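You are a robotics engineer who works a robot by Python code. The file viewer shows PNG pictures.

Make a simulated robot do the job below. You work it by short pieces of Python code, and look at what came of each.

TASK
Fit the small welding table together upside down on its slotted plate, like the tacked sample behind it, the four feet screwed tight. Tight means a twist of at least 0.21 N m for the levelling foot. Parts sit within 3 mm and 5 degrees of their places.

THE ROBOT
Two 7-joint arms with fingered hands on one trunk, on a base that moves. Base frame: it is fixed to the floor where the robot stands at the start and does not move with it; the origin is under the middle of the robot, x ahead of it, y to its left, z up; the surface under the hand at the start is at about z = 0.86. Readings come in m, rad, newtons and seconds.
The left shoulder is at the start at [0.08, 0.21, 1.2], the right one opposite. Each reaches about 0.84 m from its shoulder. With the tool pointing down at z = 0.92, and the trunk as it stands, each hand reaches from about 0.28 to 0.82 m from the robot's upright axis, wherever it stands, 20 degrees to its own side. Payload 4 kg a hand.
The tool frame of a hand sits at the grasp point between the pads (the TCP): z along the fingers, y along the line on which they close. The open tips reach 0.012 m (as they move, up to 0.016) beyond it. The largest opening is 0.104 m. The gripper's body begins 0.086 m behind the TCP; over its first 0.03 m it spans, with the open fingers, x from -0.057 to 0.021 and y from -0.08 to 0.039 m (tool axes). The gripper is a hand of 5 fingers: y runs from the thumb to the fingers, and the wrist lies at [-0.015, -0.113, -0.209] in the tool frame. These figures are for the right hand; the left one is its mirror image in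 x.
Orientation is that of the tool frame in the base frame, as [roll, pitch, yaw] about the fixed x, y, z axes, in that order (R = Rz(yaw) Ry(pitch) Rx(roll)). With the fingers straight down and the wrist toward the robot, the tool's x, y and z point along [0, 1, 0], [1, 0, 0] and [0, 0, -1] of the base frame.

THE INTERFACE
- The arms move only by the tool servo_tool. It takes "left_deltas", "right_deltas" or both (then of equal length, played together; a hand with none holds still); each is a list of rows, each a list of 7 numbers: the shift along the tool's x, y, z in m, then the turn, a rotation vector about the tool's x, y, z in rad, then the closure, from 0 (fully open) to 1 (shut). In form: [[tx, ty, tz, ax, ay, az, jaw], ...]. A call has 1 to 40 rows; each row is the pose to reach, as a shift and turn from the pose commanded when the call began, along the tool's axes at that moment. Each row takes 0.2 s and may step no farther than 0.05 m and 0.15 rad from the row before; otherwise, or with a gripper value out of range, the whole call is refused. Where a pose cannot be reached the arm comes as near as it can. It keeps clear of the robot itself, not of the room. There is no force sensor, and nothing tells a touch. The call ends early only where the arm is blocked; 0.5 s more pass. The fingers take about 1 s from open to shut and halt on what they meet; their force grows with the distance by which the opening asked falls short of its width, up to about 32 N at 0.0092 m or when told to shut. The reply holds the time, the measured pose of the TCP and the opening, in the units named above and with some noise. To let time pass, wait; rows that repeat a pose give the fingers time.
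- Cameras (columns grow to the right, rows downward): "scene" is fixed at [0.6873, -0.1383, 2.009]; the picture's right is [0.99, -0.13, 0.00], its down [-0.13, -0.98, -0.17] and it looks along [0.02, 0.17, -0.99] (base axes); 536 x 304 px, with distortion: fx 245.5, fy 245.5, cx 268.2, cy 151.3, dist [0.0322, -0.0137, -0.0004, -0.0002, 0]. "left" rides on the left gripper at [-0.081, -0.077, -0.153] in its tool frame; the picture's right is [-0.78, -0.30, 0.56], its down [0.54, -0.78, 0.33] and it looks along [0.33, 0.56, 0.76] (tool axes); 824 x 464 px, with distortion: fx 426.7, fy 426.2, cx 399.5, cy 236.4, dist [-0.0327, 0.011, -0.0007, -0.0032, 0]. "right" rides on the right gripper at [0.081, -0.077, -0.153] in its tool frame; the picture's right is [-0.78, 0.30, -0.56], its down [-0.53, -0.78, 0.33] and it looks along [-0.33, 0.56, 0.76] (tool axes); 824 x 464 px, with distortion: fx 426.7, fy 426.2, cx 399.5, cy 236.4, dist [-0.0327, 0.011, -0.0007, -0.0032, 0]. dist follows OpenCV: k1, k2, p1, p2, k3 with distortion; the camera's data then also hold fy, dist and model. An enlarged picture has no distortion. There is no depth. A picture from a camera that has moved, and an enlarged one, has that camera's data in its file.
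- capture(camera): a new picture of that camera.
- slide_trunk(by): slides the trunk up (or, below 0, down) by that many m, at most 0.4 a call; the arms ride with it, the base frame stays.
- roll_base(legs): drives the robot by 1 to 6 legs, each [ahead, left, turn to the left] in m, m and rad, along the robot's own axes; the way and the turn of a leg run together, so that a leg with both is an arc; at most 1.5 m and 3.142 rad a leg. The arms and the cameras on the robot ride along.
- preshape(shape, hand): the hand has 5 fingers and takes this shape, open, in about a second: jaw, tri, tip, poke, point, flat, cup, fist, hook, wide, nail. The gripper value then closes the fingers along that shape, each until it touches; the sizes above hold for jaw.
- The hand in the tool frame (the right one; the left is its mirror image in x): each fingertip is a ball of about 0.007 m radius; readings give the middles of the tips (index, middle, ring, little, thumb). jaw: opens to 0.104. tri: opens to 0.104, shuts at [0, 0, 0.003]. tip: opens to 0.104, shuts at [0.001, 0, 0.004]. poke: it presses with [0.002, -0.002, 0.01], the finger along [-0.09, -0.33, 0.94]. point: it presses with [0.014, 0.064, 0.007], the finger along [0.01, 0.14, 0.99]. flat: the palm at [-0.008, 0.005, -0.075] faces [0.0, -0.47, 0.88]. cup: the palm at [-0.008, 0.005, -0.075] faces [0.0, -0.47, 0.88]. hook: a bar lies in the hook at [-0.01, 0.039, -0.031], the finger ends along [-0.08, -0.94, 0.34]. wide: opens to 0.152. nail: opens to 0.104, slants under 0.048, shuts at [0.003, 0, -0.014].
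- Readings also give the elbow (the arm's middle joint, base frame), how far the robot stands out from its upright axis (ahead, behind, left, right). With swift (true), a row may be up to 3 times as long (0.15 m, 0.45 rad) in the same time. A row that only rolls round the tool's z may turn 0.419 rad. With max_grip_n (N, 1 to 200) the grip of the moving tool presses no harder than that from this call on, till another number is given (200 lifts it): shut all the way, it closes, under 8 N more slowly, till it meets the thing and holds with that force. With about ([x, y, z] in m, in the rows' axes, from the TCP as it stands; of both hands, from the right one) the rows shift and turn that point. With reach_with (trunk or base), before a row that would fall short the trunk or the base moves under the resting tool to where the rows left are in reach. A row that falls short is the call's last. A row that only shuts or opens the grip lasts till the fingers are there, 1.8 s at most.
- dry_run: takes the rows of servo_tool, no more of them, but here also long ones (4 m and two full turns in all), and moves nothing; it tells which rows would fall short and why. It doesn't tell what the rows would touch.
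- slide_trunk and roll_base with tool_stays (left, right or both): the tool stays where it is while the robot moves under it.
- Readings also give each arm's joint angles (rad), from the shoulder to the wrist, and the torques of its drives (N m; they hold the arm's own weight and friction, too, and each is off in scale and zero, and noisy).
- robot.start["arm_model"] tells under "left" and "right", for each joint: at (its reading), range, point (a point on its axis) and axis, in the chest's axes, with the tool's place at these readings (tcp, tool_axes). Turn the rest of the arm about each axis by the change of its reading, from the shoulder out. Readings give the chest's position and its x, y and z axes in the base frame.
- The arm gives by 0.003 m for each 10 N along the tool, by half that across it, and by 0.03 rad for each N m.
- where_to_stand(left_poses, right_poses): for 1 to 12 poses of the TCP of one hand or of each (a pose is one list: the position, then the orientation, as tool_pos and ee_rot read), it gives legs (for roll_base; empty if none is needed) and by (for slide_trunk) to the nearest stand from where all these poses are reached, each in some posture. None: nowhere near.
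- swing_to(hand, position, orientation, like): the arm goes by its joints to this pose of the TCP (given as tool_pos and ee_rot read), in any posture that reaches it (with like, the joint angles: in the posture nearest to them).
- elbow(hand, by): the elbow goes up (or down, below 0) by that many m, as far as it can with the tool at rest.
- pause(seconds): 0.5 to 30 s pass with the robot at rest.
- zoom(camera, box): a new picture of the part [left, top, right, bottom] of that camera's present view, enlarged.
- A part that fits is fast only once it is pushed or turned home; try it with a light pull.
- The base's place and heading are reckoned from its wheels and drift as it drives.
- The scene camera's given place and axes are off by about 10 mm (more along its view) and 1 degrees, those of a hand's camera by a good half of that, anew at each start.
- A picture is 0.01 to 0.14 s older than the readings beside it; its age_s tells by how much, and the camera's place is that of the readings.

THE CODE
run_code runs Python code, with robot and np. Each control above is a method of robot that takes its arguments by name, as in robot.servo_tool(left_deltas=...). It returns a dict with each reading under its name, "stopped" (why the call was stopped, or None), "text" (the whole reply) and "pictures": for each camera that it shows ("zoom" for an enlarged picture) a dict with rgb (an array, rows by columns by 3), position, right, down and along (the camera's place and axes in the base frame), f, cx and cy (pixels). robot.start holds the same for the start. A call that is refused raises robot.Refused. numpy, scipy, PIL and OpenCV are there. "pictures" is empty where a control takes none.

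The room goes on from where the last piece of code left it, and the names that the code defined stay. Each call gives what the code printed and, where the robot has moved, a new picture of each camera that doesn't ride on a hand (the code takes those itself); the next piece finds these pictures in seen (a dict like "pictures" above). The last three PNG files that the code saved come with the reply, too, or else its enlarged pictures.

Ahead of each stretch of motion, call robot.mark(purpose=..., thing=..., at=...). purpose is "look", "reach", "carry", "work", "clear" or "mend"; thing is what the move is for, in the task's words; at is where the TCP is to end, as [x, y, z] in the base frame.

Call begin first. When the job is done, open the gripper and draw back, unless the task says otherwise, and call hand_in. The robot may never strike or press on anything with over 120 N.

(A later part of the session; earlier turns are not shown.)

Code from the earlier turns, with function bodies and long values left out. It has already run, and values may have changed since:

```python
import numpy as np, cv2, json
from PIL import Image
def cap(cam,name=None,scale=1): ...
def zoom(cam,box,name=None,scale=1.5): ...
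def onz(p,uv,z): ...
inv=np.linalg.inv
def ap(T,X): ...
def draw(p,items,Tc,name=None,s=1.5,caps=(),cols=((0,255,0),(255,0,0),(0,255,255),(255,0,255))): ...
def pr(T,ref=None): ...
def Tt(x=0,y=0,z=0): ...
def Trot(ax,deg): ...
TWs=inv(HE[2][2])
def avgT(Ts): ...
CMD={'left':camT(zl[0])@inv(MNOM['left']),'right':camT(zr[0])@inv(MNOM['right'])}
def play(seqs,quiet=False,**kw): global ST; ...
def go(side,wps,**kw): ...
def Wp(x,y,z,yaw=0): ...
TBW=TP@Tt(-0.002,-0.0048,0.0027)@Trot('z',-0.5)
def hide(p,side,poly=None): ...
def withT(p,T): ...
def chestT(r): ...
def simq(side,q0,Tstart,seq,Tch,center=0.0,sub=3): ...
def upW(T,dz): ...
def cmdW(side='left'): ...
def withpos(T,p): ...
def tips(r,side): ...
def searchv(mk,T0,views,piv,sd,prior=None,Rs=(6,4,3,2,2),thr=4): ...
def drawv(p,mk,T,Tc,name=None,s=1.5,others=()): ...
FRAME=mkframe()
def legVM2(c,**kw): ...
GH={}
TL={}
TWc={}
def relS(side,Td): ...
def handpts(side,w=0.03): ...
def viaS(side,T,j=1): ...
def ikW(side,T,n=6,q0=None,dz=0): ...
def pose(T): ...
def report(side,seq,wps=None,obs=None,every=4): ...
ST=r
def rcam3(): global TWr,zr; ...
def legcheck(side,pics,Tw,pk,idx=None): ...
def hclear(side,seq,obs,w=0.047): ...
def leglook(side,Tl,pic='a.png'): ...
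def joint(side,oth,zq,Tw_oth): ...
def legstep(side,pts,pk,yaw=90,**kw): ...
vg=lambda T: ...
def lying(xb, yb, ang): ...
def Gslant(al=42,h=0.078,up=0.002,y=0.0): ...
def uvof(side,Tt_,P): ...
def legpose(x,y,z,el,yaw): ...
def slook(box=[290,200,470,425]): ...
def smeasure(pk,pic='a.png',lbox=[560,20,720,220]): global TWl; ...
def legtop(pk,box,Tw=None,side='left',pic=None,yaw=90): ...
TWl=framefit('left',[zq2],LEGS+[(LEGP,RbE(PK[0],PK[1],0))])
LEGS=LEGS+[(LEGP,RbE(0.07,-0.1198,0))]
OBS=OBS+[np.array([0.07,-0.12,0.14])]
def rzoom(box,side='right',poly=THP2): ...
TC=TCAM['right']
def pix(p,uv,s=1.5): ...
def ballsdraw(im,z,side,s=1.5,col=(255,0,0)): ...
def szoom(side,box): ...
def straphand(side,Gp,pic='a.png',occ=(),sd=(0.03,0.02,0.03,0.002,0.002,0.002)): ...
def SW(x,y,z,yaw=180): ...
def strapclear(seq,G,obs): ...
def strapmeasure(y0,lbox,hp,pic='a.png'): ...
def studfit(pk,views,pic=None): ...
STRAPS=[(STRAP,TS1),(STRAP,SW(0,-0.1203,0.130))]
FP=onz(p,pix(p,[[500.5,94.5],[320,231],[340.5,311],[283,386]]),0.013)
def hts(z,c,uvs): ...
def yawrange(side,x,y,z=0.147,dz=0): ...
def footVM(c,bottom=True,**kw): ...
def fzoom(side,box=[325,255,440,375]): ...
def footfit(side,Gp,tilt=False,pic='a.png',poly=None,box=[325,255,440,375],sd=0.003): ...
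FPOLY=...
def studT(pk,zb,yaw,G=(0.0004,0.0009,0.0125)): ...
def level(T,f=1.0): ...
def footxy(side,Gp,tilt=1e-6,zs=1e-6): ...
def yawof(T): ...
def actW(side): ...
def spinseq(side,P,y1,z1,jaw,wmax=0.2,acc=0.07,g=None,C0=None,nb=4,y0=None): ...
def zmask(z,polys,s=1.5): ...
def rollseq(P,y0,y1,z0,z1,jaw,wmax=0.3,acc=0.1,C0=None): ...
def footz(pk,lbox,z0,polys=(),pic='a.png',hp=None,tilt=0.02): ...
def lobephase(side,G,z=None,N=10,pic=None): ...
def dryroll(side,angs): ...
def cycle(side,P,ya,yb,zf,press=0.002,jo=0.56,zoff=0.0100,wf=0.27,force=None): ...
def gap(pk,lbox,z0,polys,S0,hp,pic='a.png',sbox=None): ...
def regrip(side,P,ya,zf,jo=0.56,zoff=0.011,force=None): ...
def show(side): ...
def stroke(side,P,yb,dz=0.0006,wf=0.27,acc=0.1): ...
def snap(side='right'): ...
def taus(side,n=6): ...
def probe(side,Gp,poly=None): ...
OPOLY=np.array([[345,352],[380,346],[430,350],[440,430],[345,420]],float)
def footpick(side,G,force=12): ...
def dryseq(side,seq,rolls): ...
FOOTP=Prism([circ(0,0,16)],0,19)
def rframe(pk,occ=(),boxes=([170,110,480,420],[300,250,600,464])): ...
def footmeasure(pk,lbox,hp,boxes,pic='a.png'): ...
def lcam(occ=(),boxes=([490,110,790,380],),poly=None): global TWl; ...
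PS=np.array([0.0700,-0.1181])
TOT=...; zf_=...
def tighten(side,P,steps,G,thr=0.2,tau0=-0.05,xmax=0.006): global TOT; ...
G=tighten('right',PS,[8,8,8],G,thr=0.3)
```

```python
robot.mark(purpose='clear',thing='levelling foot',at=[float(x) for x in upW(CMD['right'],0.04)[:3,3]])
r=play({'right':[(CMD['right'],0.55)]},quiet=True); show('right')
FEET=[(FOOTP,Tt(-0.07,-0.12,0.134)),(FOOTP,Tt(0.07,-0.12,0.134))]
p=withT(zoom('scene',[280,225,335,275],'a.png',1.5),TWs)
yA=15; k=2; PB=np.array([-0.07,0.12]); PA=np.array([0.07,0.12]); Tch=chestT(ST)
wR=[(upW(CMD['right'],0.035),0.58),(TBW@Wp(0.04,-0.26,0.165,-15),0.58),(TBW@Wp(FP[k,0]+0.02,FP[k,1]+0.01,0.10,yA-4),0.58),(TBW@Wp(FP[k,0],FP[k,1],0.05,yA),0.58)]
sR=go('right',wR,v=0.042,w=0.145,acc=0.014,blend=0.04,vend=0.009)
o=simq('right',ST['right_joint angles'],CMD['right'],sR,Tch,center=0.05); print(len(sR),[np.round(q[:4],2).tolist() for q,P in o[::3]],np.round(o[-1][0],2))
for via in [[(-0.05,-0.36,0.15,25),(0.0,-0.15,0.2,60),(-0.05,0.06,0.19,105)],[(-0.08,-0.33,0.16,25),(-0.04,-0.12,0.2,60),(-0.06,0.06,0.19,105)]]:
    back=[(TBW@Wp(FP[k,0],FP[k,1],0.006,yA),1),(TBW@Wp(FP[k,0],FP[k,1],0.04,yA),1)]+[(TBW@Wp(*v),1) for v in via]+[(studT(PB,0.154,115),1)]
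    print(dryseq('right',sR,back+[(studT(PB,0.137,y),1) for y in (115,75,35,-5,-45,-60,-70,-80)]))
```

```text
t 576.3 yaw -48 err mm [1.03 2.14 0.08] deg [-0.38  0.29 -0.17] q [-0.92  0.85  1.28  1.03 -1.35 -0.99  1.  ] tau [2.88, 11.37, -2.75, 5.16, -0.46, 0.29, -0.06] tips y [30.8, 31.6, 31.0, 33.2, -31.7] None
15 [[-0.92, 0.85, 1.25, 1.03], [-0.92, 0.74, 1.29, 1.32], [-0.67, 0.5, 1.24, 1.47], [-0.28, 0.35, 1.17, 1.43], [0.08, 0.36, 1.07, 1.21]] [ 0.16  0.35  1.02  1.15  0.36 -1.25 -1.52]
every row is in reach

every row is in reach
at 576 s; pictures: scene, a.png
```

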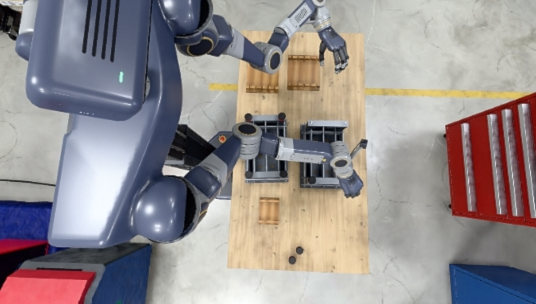

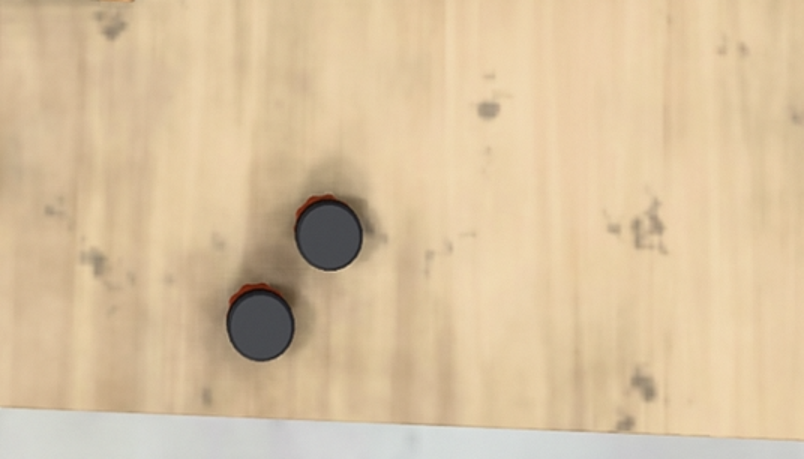

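```python
print(np.round(onz(p,pix(p,[[328.5,234.5],[260.5,325]]),0.013)*1e3,1))
robot.mark(purpose='reach',thing='levelling foot',at=[float(x) for x in (TBW@Wp(FP[k,0],FP[k,1],0.006,yA))[:3,3]])
r=play({'right':sR})
Gp=inv(cmdW('right'))@Tt(FP[k,0],FP[k,1],-0.005)
G=footfit('right',Gp,box=[300,275,415,380],poly=OPOLY,sd=0.004,pic='c.png')
assert np.abs(G[:3,3]-Gp[:3,3]).max()<0.007
lcam(); zq=zoom('left',[545,30,790,200]); draw(zq,[(FRAME,np.eye(4))]+LEGS+STRAPS+FEET,TWl,'c.png',1.5)
G=footpick('right',G); GH['right']=G
```

```text
[[ -96.1 -420.7   13. ]
 [-127.2 -462.3   13. ]]
t 579.8 right rows 15 err mm [-0.9   0.53  0.9 ] deg [-0.32  0.    0.15] open 0.0447 elbowW [-0.315 -0.193  0.316] q [0.065, 0.422, 1.239, 1.147, 0.265, -1.274, -1.607] chest 1.4596
foot in hand mm [ 2.86  1.09 53.69] deg [180.   0. 105.] 110 97 0.5 [0.   0.   0.   0.06 0.03 0.11]
frame mm [0.72 2.5  0.03] deg [ 0.32 -0.09  0.35] 3492 3170 0.42 [0.14 0.21 0.09 0.02 0.05 0.03]
t 581.3 right rows 6 err mm [-0.16  0.7   1.21] deg [-0.32  0.11  0.15] open 0.0447 elbowW [-0.315 -0.203  0.315] q [0.141, 0.422, 1.223, 0.984, 0.281, -1.161, -1.698] chest 1.4596
foot in hand mm [ 0.06  3.22 12.65] deg [180.   0. 105.] 121 107 0.5 [0.   0.   0.   0.05 0.03 0.08]
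off [-0.4  0.9  0.6]
[[6.1, 17.8, 4.5], [-10.7, 17.3, 4.2], [-27.3, 11.1, 0.1], [-43.0, 12.8, -12.1], [0.3, -20.4, 3.3]]
t 585.1 yaw 15 err mm [-1.38  0.89  0.71] deg [-0.21  0.11  0.15] q [ 0.07  0.4   1.22  1.12  0.29 -1.24 -1.61] tau [2.4, 7.49, -0.86, 6.41, 1.1, -0.32, -0.01] tips y [17.8, 17.3, 11.1, 12.8, -20.4] None
foot in hand mm [-0.88  1.48 11.31] deg [178.92  -0.97 105.01] 92 80 0.43 [2.44 2.05 0.02 0.11 0.07 0.13]
at 585 s; pictures: scene, c.png, b.png, a.png
```

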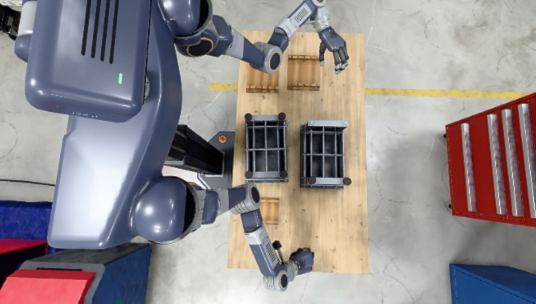

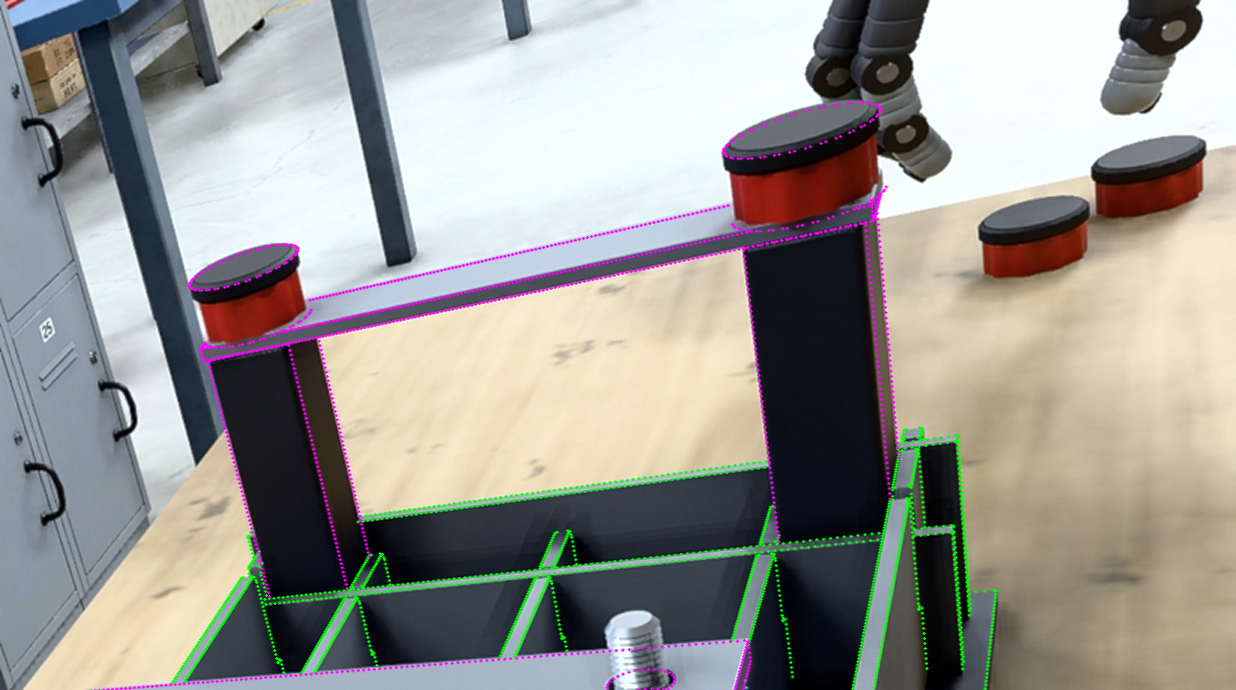

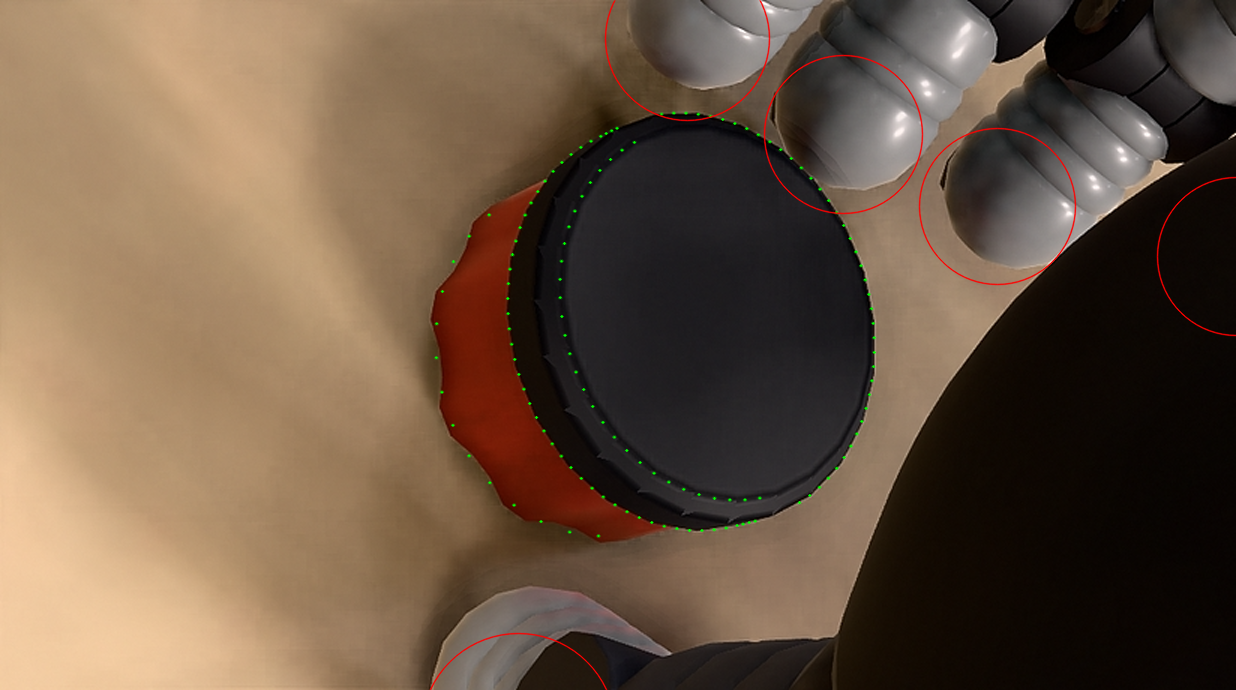

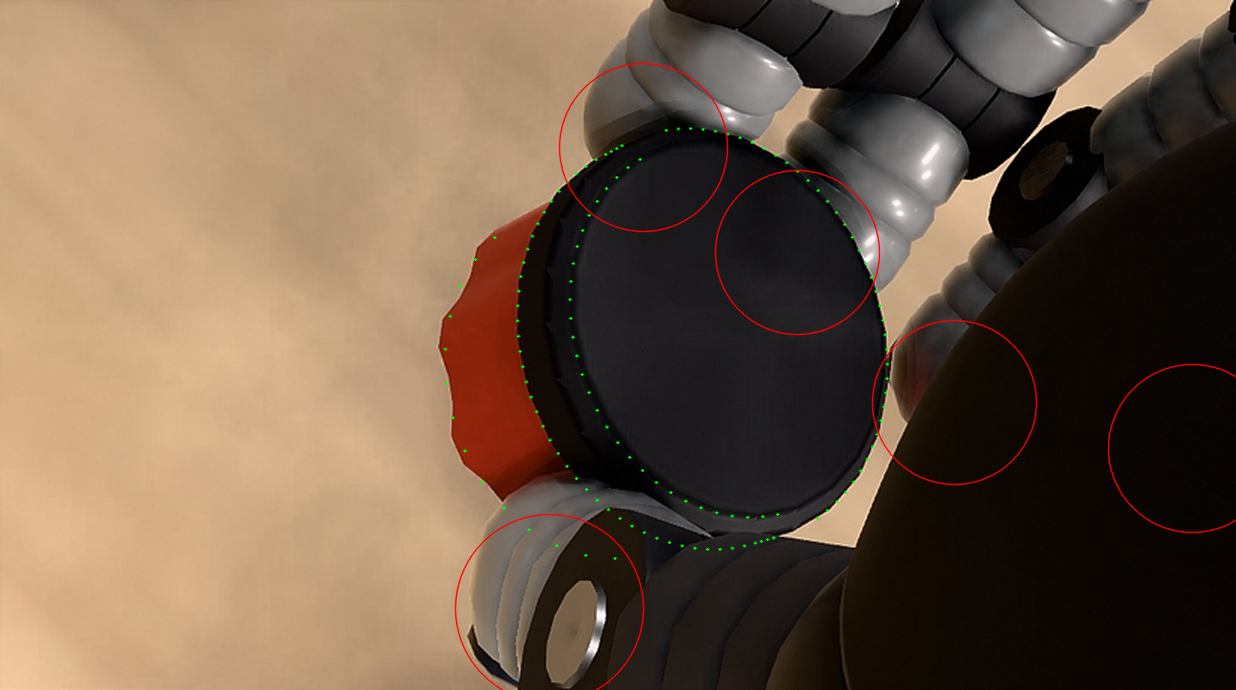

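```python
y0=88; Fo=Tt(0.0003,0.0003,-0.0003)@Trot('z',0.5)
via=[(-0.06,-0.35,0.15,25),(-0.02,-0.13,0.2,58),(-0.055,0.05,0.19,82)]
wR=[(TBW@Wp(*v),1) for v in via]+[(studT(PB,0.154,y0,G=G[:3,3]),1)]
sR=go('right',wR,v=0.038,w=0.14,acc=0.012,blend=0.05,vend=0.007)
txt=dryseq('right',sR,[(studT(PB,0.137,y),1) for y in np.arange(y0,-76,-20)]); print(len(sR),txt); assert txt.startswith('every')
print([np.round(ap(inv(TBW)@T,[0,0,0.014]),3).tolist() for T,j in sR]); print(hclear('right',sR,OBS,w=0.035))
robot.mark(purpose='carry',thing='levelling foot',at=[float(x) for x in studT(PB,0.14,y0)[:3,3]])
r=play({'right':sR}); show('right')
G2=footfit('right',G,tilt=True,poly=FPOLY,sd=0.002); pR=cap('right','b.png',1.5); zq=zoom('left',[620,120,730,225],'c.png')
```

```text
21 every row is in reach

[[-0.096, -0.416, 0.03], [-0.091, -0.406, 0.045], [-0.082, -0.391, 0.07], [-0.072, -0.372, 0.1], [-0.063, -0.349, 0.125], [-0.055, -0.32, 0.141], [-0.048, -0.286, 0.151], [-0.042, -0.25, 0.159], [-0.035, -0.215, 0.167], [-0.029, -0.18, 0.175], [-0.025, -0.144, 0.181], [-0.026, -0.108, 0.184], [-0.031, -0.072, 0.183], [-0.038, -0.036, 0.181], [-0.045, 0.0, 0.179], [-0.052, 0.036, 0.176], [-0.059, 0.066, 0.169], [-0.064, 0.088, 0.162], [-0.068, 0.105, 0.156], [-0.071, 0.114, 0.152], [-0.072, 0.118, 0.151]]
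[0.22  0.216 0.212 0.199 0.178 0.151 0.117 0.084 0.055 0.04  0.038 0.033 0.034 0.053 0.072 0.04  0.019 0.011 0.01  0.016 0.019]
t 590.2 right rows 21 err mm [-2.08  0.17  0.81] deg [ 0.03 -0.29  0.02] open 0.0223 elbowW [-0.355 -0.071  0.338] q [-0.935, 0.606, 0.747, 1.169, 0.222, -1.44, -1.3] chest 1.46
t 590.2 yaw 88 err mm [-2.08  0.17  0.81] deg [ 0.03 -0.29  0.02] q [-0.94  0.61  0.75  1.17  0.22 -1.44 -1.3 ] tau [3.07, 11.29, -0.82, 6.36, 1.09, -0.03, -0.06] tips y [17.8, 17.3, 11.1, 12.8, -19.7] None
foot in hand mm [-1.16  1.48 11.41] deg [-179.34   -1.9   105.01] 86 81 0.4 [1.87 1.91 0.03 0.11 0.06 0.12]
at 590 s; pictures: scene, a.png, b.png, c.png
```

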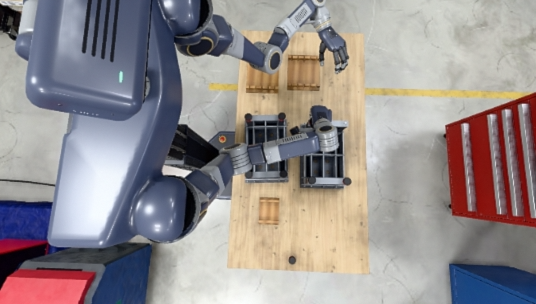

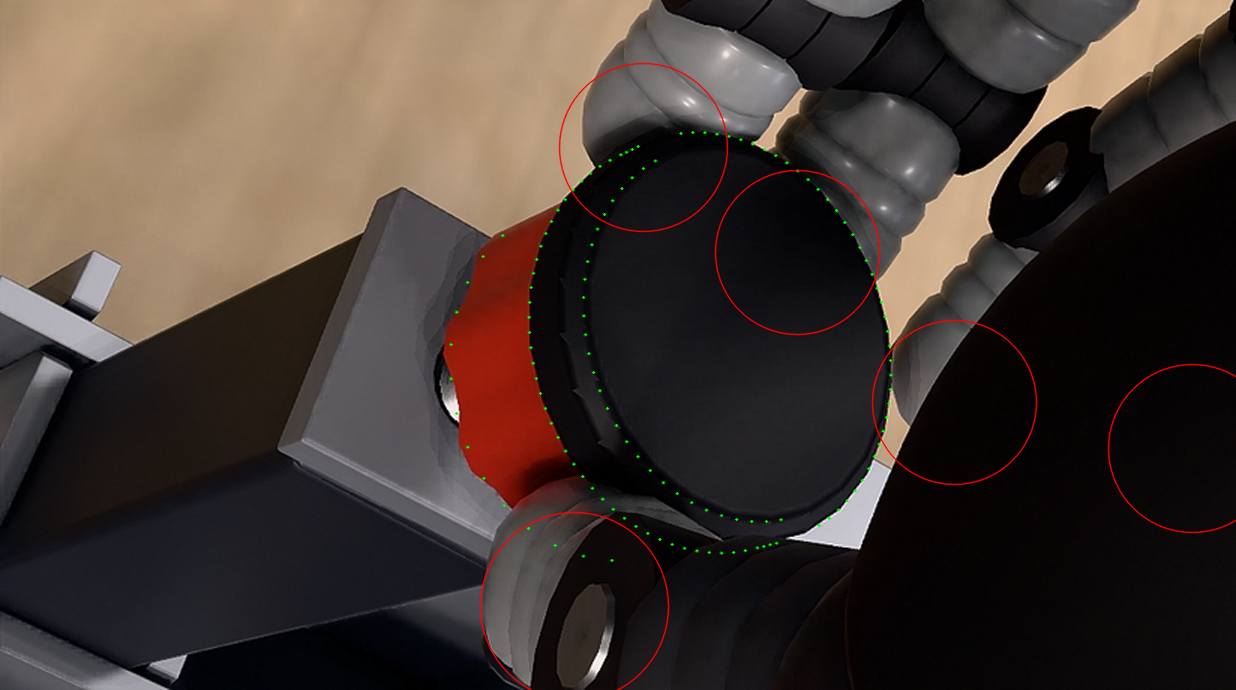

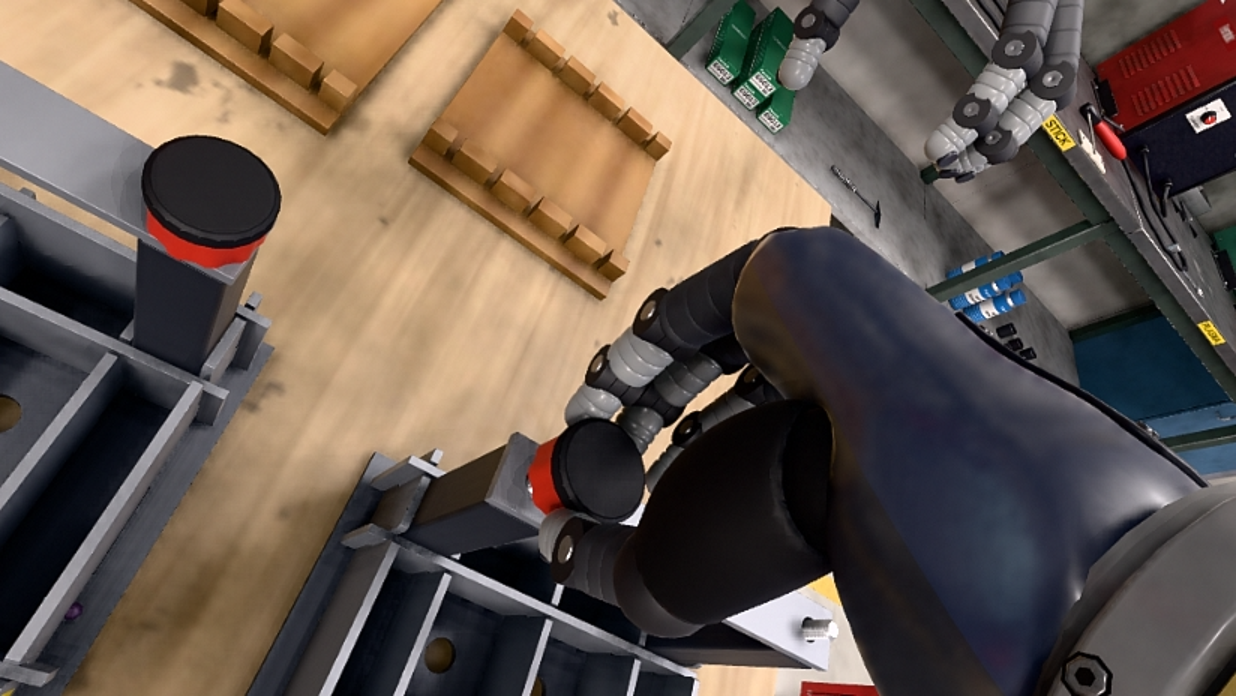

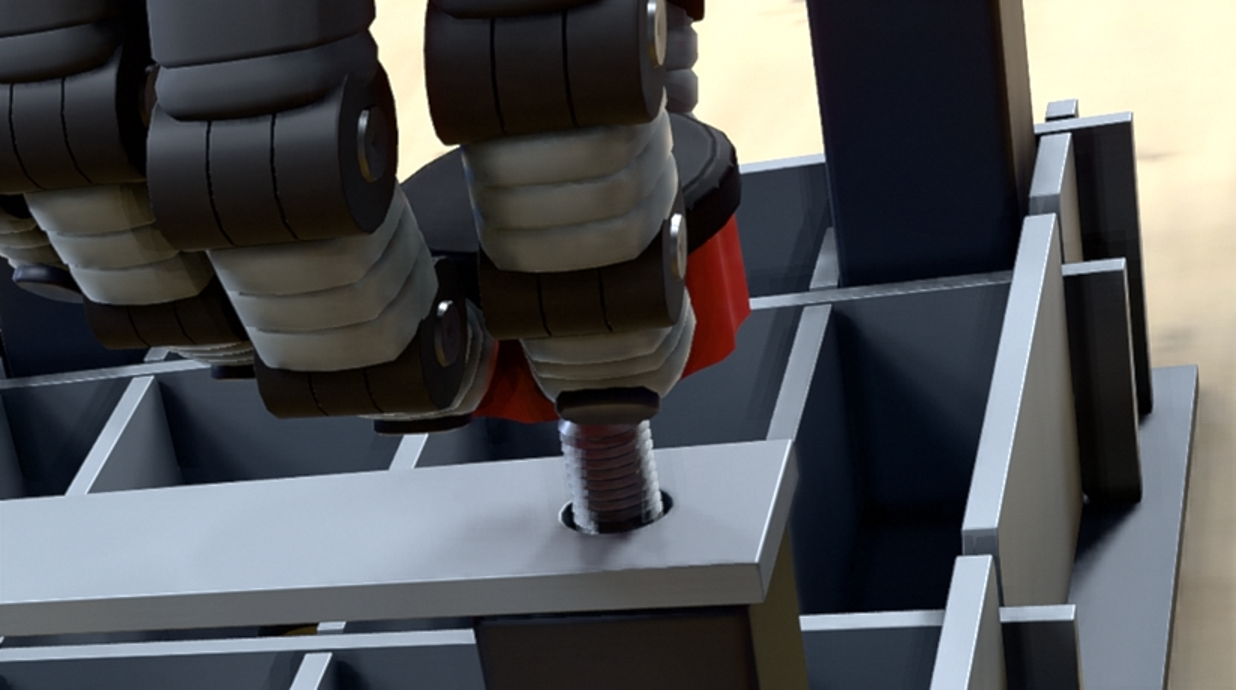

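```python
GH['right']=G2; RB=([150,280,480,464],[330,330,600,464])
zs=rframe(PB,boxes=RB); Tw=TWc['right']; draw(zs[0],[(FRAME,np.eye(4))]+LEGS+STRAPS,Tw,'c.png',1.0)
HP=np.array([[545,0],[705,0],[705,186],[600,188],[545,165]],float); lcam(poly=HP)
z1=hide(zoom('right',[255,275,385,385]),'right',np.array([[351,290],[460,250],[460,430],[356,400],[353,345]],float))
zq=hide(zoom('left',[620,170,760,310]),'left',HP)
oc=[(FRAME,np.eye(4))]+STRAPS
TLb=studfit(PB,[dict(pics=[zq],T=TWl,occ=oc),dict(pics=[z1],T=Tw,occ=oc)])
a=drawv(zq,legVM2,TLb,TWl,None,1.0,others=STRAPS); b=drawv(z1,legVM2,TLb,Tw,None,1.0,others=STRAPS); Image.fromarray(np.hstack([a,b])).save('b.png')
zq=zmask(zoom('left',[620,120,730,225]),[[(0,0),(705,0),(705,115),(678,120),(692,300),(700,340),(670,430),(660,540),(555,540),(550,410),(520,345),(470,255),(460,150),(420,190),(440,255),(500,340),(475,440),(0,440)]])
T0=Tw@inv(TC)@G2; print('own',pr(T0)); z1=hide(fzoom('right'),'right',FPOLY)
T,info=searchv(footVM,T0,[dict(pics=[zq],T=TWl),dict(pics=[z1],T=Tw)],[0,0,0.01],(0.005,0.005,1e-6,0.001,0.001,0.001),prior=np.array([0.01,0.01,1e-6,1,1,1]),Rs=(8,5,3,2)); print('joint',pr(T),info)
a=drawv(z1,footVM,T,Tw,None,1.0); b=draw(zq,[(footVM((inv(x)@TWl)[:3,3]),x) for x in (T,T0)],TWl,None,1.0); Image.fromarray(np.hstack([a,b])).save('a.png')
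```

```text
frame mm [-0.24  1.05 -1.7 ] deg [-0.03  0.2   0.61] 1305 1185 0.32 [0.39 0.24 0.11 0.02 0.02 0.05]
frame mm [ 1.26  3.14 -0.8 ] deg [ 0.41 -0.16  0.38] 2803 2569 0.44 [0.23 0.24 0.11 0.02 0.05 0.04]
leg mm [-70.14 119.98  -0.02] deg [ 0.08 -0.13 89.43] 239 172 0.35 stud top [-69.95 119.64 146.98]
own mm [-68.35 117.41 153.58] deg [ 0.24  1.84 72.77]
joint mm [-68.27 117.54 153.42] deg [ 0.4   1.66 72.77] {'n': 119, 'inl': 97, 'sg': 0.58, 'sd': array([2.28, 2.31, 0.01, 0.06, 0.04, 0.05])}
at 590 s; pictures: c.png, b.png, a.png
```

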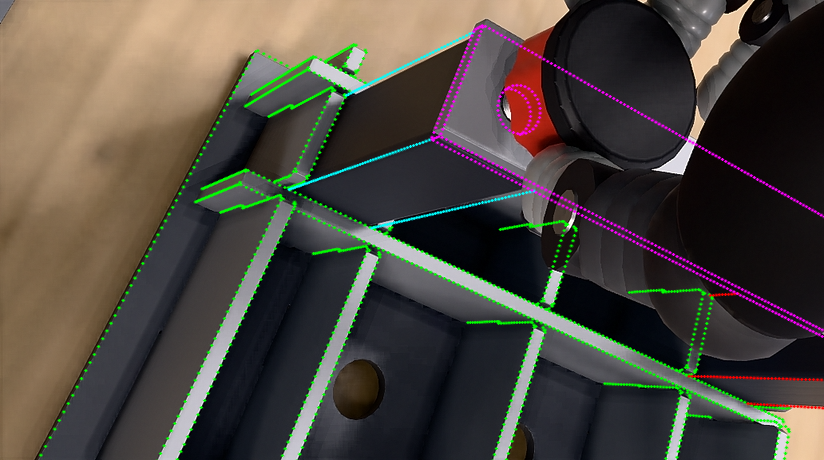

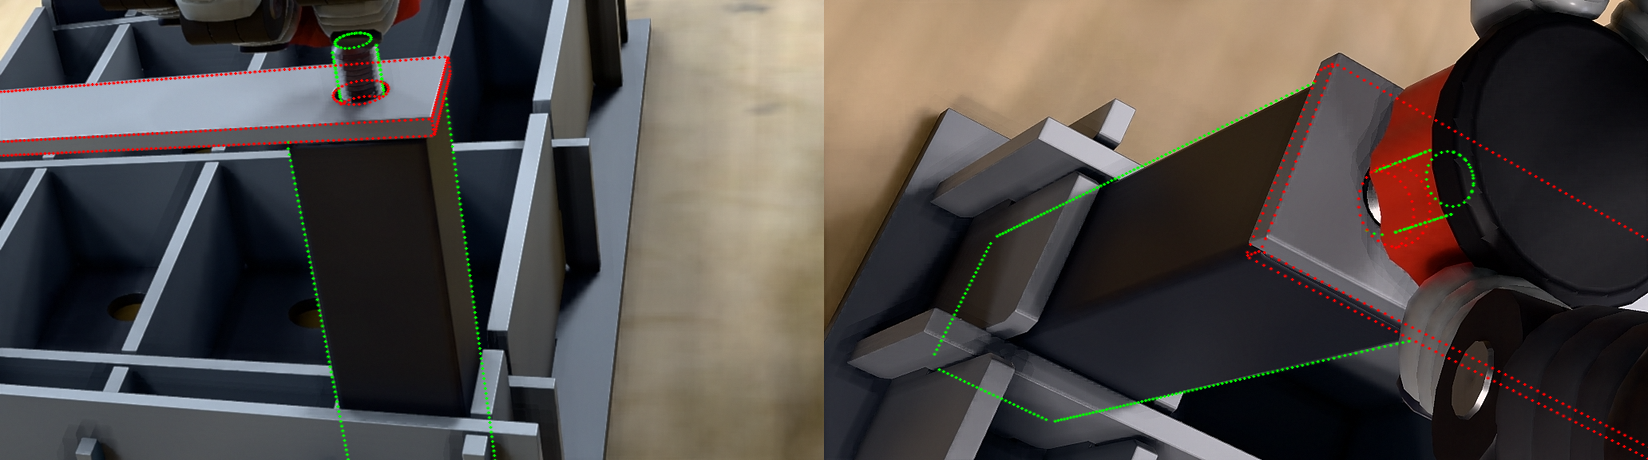

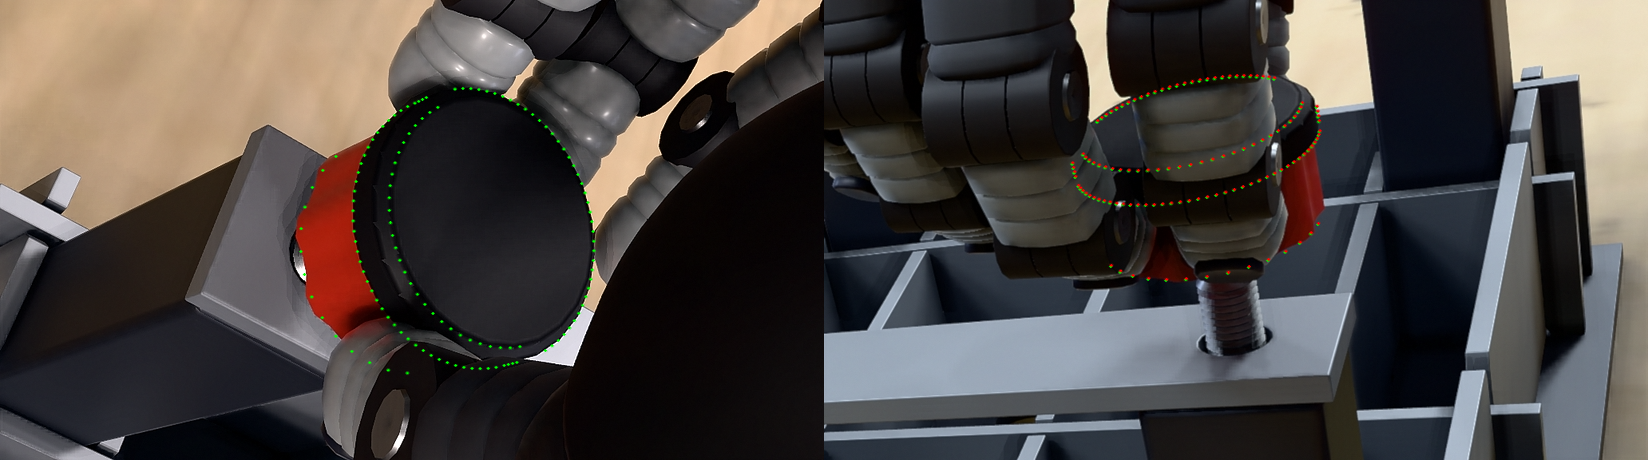

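```python
TL['right']=avgT([T,T0]); GH['right']=TC@inv(Tw)@TL['right']
SB=np.array([-0.06995,0.1197]); LB=[630,130,720,215]
Td=withpos(level(TL['right'],0.75),[SB[0],SB[1],0.1493])
r=play({'right':go('right',[(relS('right',Td),1)],v=0.004,w=0.03,acc=0.003)},quiet=True); show('right')
HP=np.array([[545,0],[708,0],[708,196],[600,198],[545,172]],float)
T=footmeasure(PB,LB,HP,RB)
```

```text
t 591.0 yaw 88 err mm [-0.7  -1.8  -0.25] deg [0.14 0.05 0.12] q [-0.94  0.59  0.75  1.18  0.24 -1.42 -1.31] tau [3.28, 11.34, -0.83, 6.07, 1.14, 0.11, -0.09] tips y [17.8, 17.3, 11.1, 12.8, -20.2] None
frame mm [ 1.05  4.02 -0.54] deg [0.12 0.12 0.61] 1248 1118 0.32 [0.37 0.24 0.11 0.02 0.02 0.05]
frame mm [ 1.07  3.13 -0.81] deg [ 0.41 -0.16  0.38] 2689 2468 0.44 [0.24 0.24 0.11 0.02 0.06 0.04]
foot mm [-70.05 118.46 151.39] deg [ 0.25  0.82 72.76]
at 591 s; pictures: scene, a.png
```

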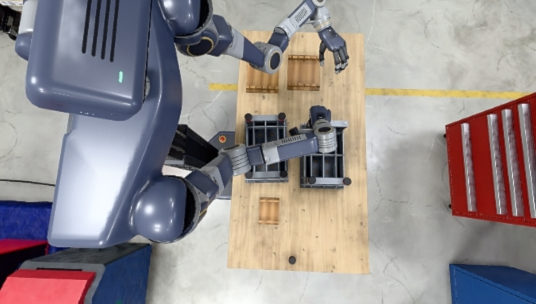

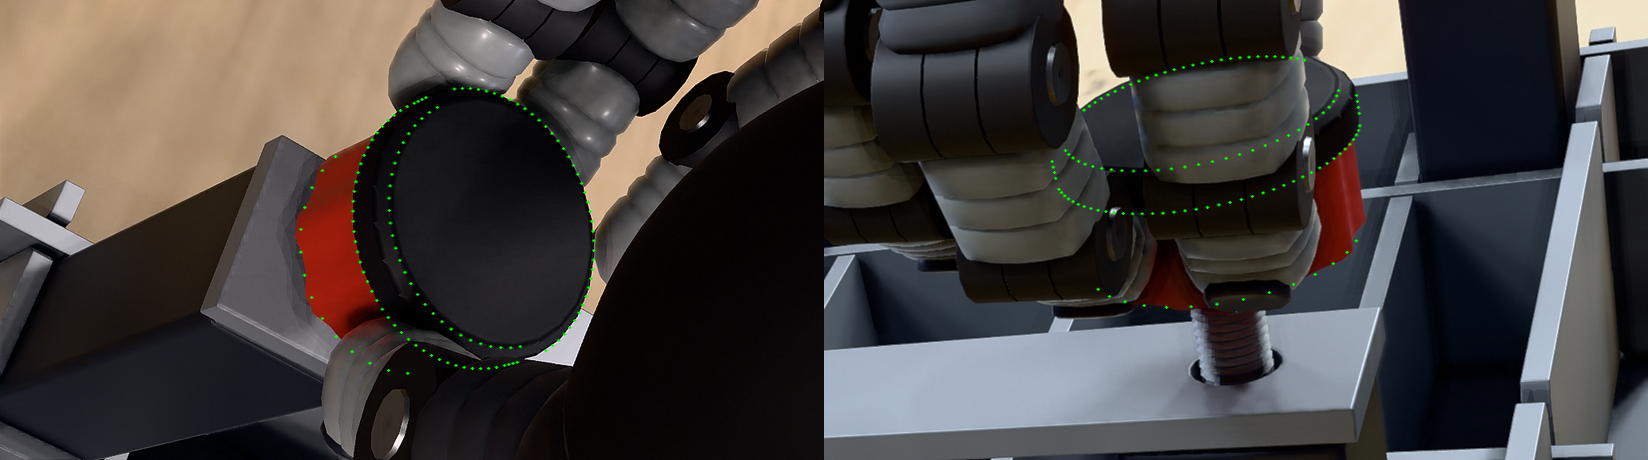

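```python
Tl0=level(TL['right'],0.5)
s=[(relS('right',withpos(Tl0,[SB[0],SB[1]-0.0004,z])),1) for z in (0.1503,0.1485,0.1465,0.1445)]
r=play({'right':s},quiet=True); show('right')
HP=np.array([[545,0],[712,0],[712,205],[600,208],[545,182]],float)
T=footmeasure(PB,LB,HP,RB)
```

```text
t 592.3 yaw 88 err mm [-1.93 -2.17 -0.06] deg [ 0.16 -0.18 -0.  ] q [-0.94  0.58  0.76  1.16  0.26 -1.4  -1.33] tau [2.34, 11.15, -0.61, 6.62, 1.13, 0.11, -0.05] tips y [17.8, 17.3, 11.1, 12.8, -20.1] None
frame mm [-0.05  2.53 -2.43] deg [0.04 0.11 0.62] 1232 1105 0.32 [0.38 0.24 0.11 0.02 0.02 0.05]
frame mm [ 1.19  3.12 -0.92] deg [ 0.41 -0.16  0.37] 2654 2432 0.44 [0.25 0.25 0.11 0.02 0.06 0.04]
foot mm [-69.08 119.19 143.66] deg [ 0.03  0.16 72.74]
at 592 s; pictures: scene, a.png
```

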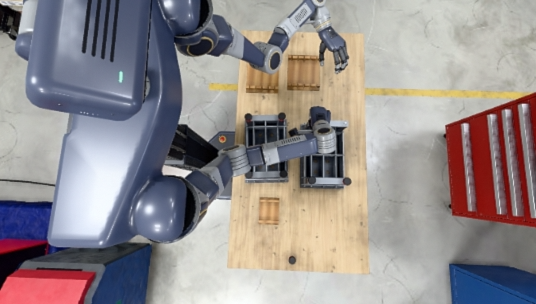

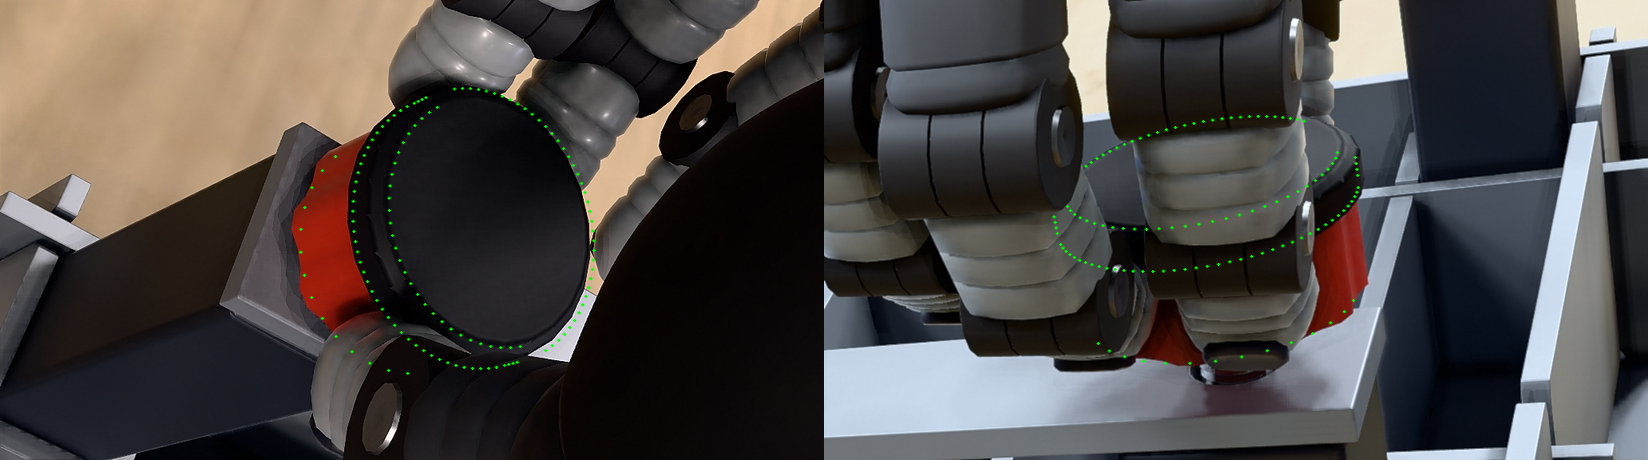

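```python
C0=cmdW('right')
s=[(TBW@Tt(-0.0003,0.0002,-0.003)@C0,1),(TBW@Tt(-0.0005,0.0003,-0.0056)@C0,1)]
r=play({'right':s},quiet=True); show('right')
GH['right']=footfit('right',GH['right'],tilt=True,poly=FPOLY,sd=0.0015,pic=None)
T=footmeasure(PB,LB,HP,RB); print('hand by vision',pr(TWc['right']@inv(TC)))
g=np.array([0,0,0.006]); print('cmd',ap(cmdW('right'),g),'act',ap(actW('right'),g))
print(dryroll('right',list(range(20,141,20))+[150,155,160,165,170,175,180]));print(dryroll('right',[-10,-20,-30,-40,-50,-60]))
```

```text
t 593.0 yaw 88 err mm [-2.93  1.27 -2.05] deg [-0.07 -0.29  0.05] q [-0.94  0.58  0.75  1.14  0.26 -1.38 -1.33] tau [3.18, 9.68, -0.61, 4.4, 0.46, 0.05, -0.12] tips y [17.8, 17.3, 11.1, 12.8, -20.1] None
foot in hand mm [-0.55  1.44 11.  ] deg [-179.35   -1.68  105.02] 87 75 0.39 [1.92 1.7  0.   0.09 0.06 0.11]
frame mm [ 2.52  3.08 -0.96] deg [-0.04  0.09  0.64] 1154 1040 0.32 [0.39 0.24 0.11 0.02 0.02 0.06]
frame mm [-0.1   2.91 -0.05] deg [ 0.31 -0.19  0.4 ] 2632 2424 0.42 [0.23 0.23 0.1  0.02 0.05 0.04]
foot mm [-69.95 120.72 140.25] deg [-0.08 -0.18 72.71]
hand by vision mm [-70.8  119.01 151.19] deg [178.4    1.19 177.72]
cmd [-0.0739  0.1215  0.1423] act [-0.0709  0.1226  0.1444]
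every row is in reach

every row is in reach
at 593 s; pictures: scene, a.png
```

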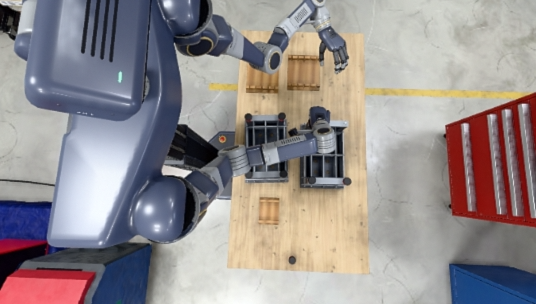

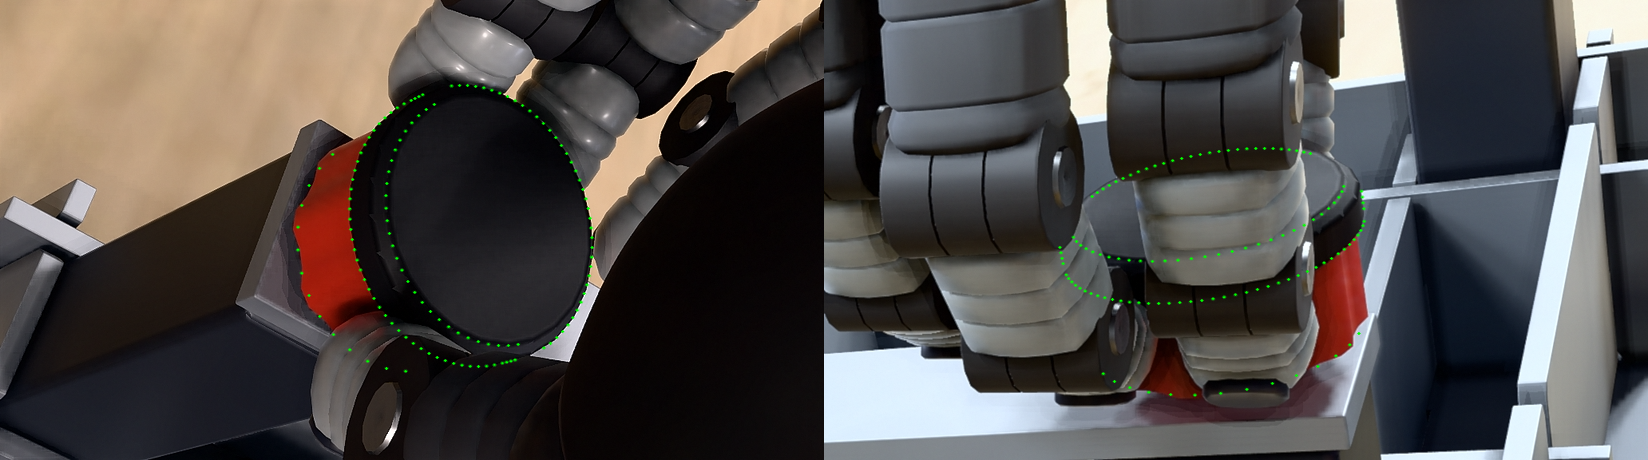

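```python
robot.mark(purpose='work',thing='levelling foot',at=[float(x) for x in CMD['right'][:3,3]])
PS=np.array([-0.0727,0.1209]); y_=yawof(cmdW('right'))
r=play({'right':rollseq(PS,y_,-75,0,cmdW('right')[2,3]-0.0004,1,wmax=0.22,acc=0.08)},quiet=True); show('right'); TOT=y_+75
G,i0=probe('right',GH['right']); zq=zoom('left',LB,'c.png',1.0); zf_=0.1403-TOT/360*0.00125
regrip('right',PS,130,zf_,zoff=0.0105); G,i1=probe('right',withpos(G,[0,0.003,0.0115]))
stroke('right',PS,-75,dz=0.0015); TOT+=205; G,i2=probe('right',G); Image.fromarray(np.hstack([i0,i1,i2])).save('b.png'); zq=zoom('left',LB,'a.png',1.5)
```

```text
t 596.4 yaw -75 err mm [ 4.18  1.83 -2.83] deg [-0.61  0.52 -0.18] q [-1.1   1.04  0.96  0.37 -1.4  -1.63  2.17] tau [2.79, 13.76, 0.02, 3.37, 0.16, -0.5, -0.1] tips y [17.2, 17.3, 11.1, 12.8, -20.1] None
   foot [ 1.  -0.3  8.2] 76 0.54 lobe [19.5, 0.53, 0.16, 61.0]
t 602.1 yaw 130 err mm [-0.84 -2.4  -0.27] deg [-0.09  0.    0.14] q [-0.68  0.87  0.56  0.63  0.18 -1.65 -1.92] tau [2.86, 14.47, 0.03, 5.78, 0.98, -0.41, -0.06] tips y [17.6, 15.3, 11.1, 12.9, -22.5] None
   foot [ 2.2 -2.2  8.1] 52 1.04 lobe [9.2, 0.58, 0.2, 68.0]
t 605.7 yaw -75 err mm [ 1.82  2.43 -1.17] deg [-0.09  0.34  0.1 ] q [-1.1   1.05  0.99  0.39 -1.41 -1.62  2.16] tau [2.46, 15.7, -0.52, 3.52, 0.1, -0.51, -0.08] tips y [16.7, 13.7, 9.0, 11.6, -22.8] None
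   foot [ 3.3 -3.1  6.4] 70 0.75 lobe [10.1, 0.54, 0.14, 63.0]
at 606 s; pictures: scene, c.png, b.png, a.png
```

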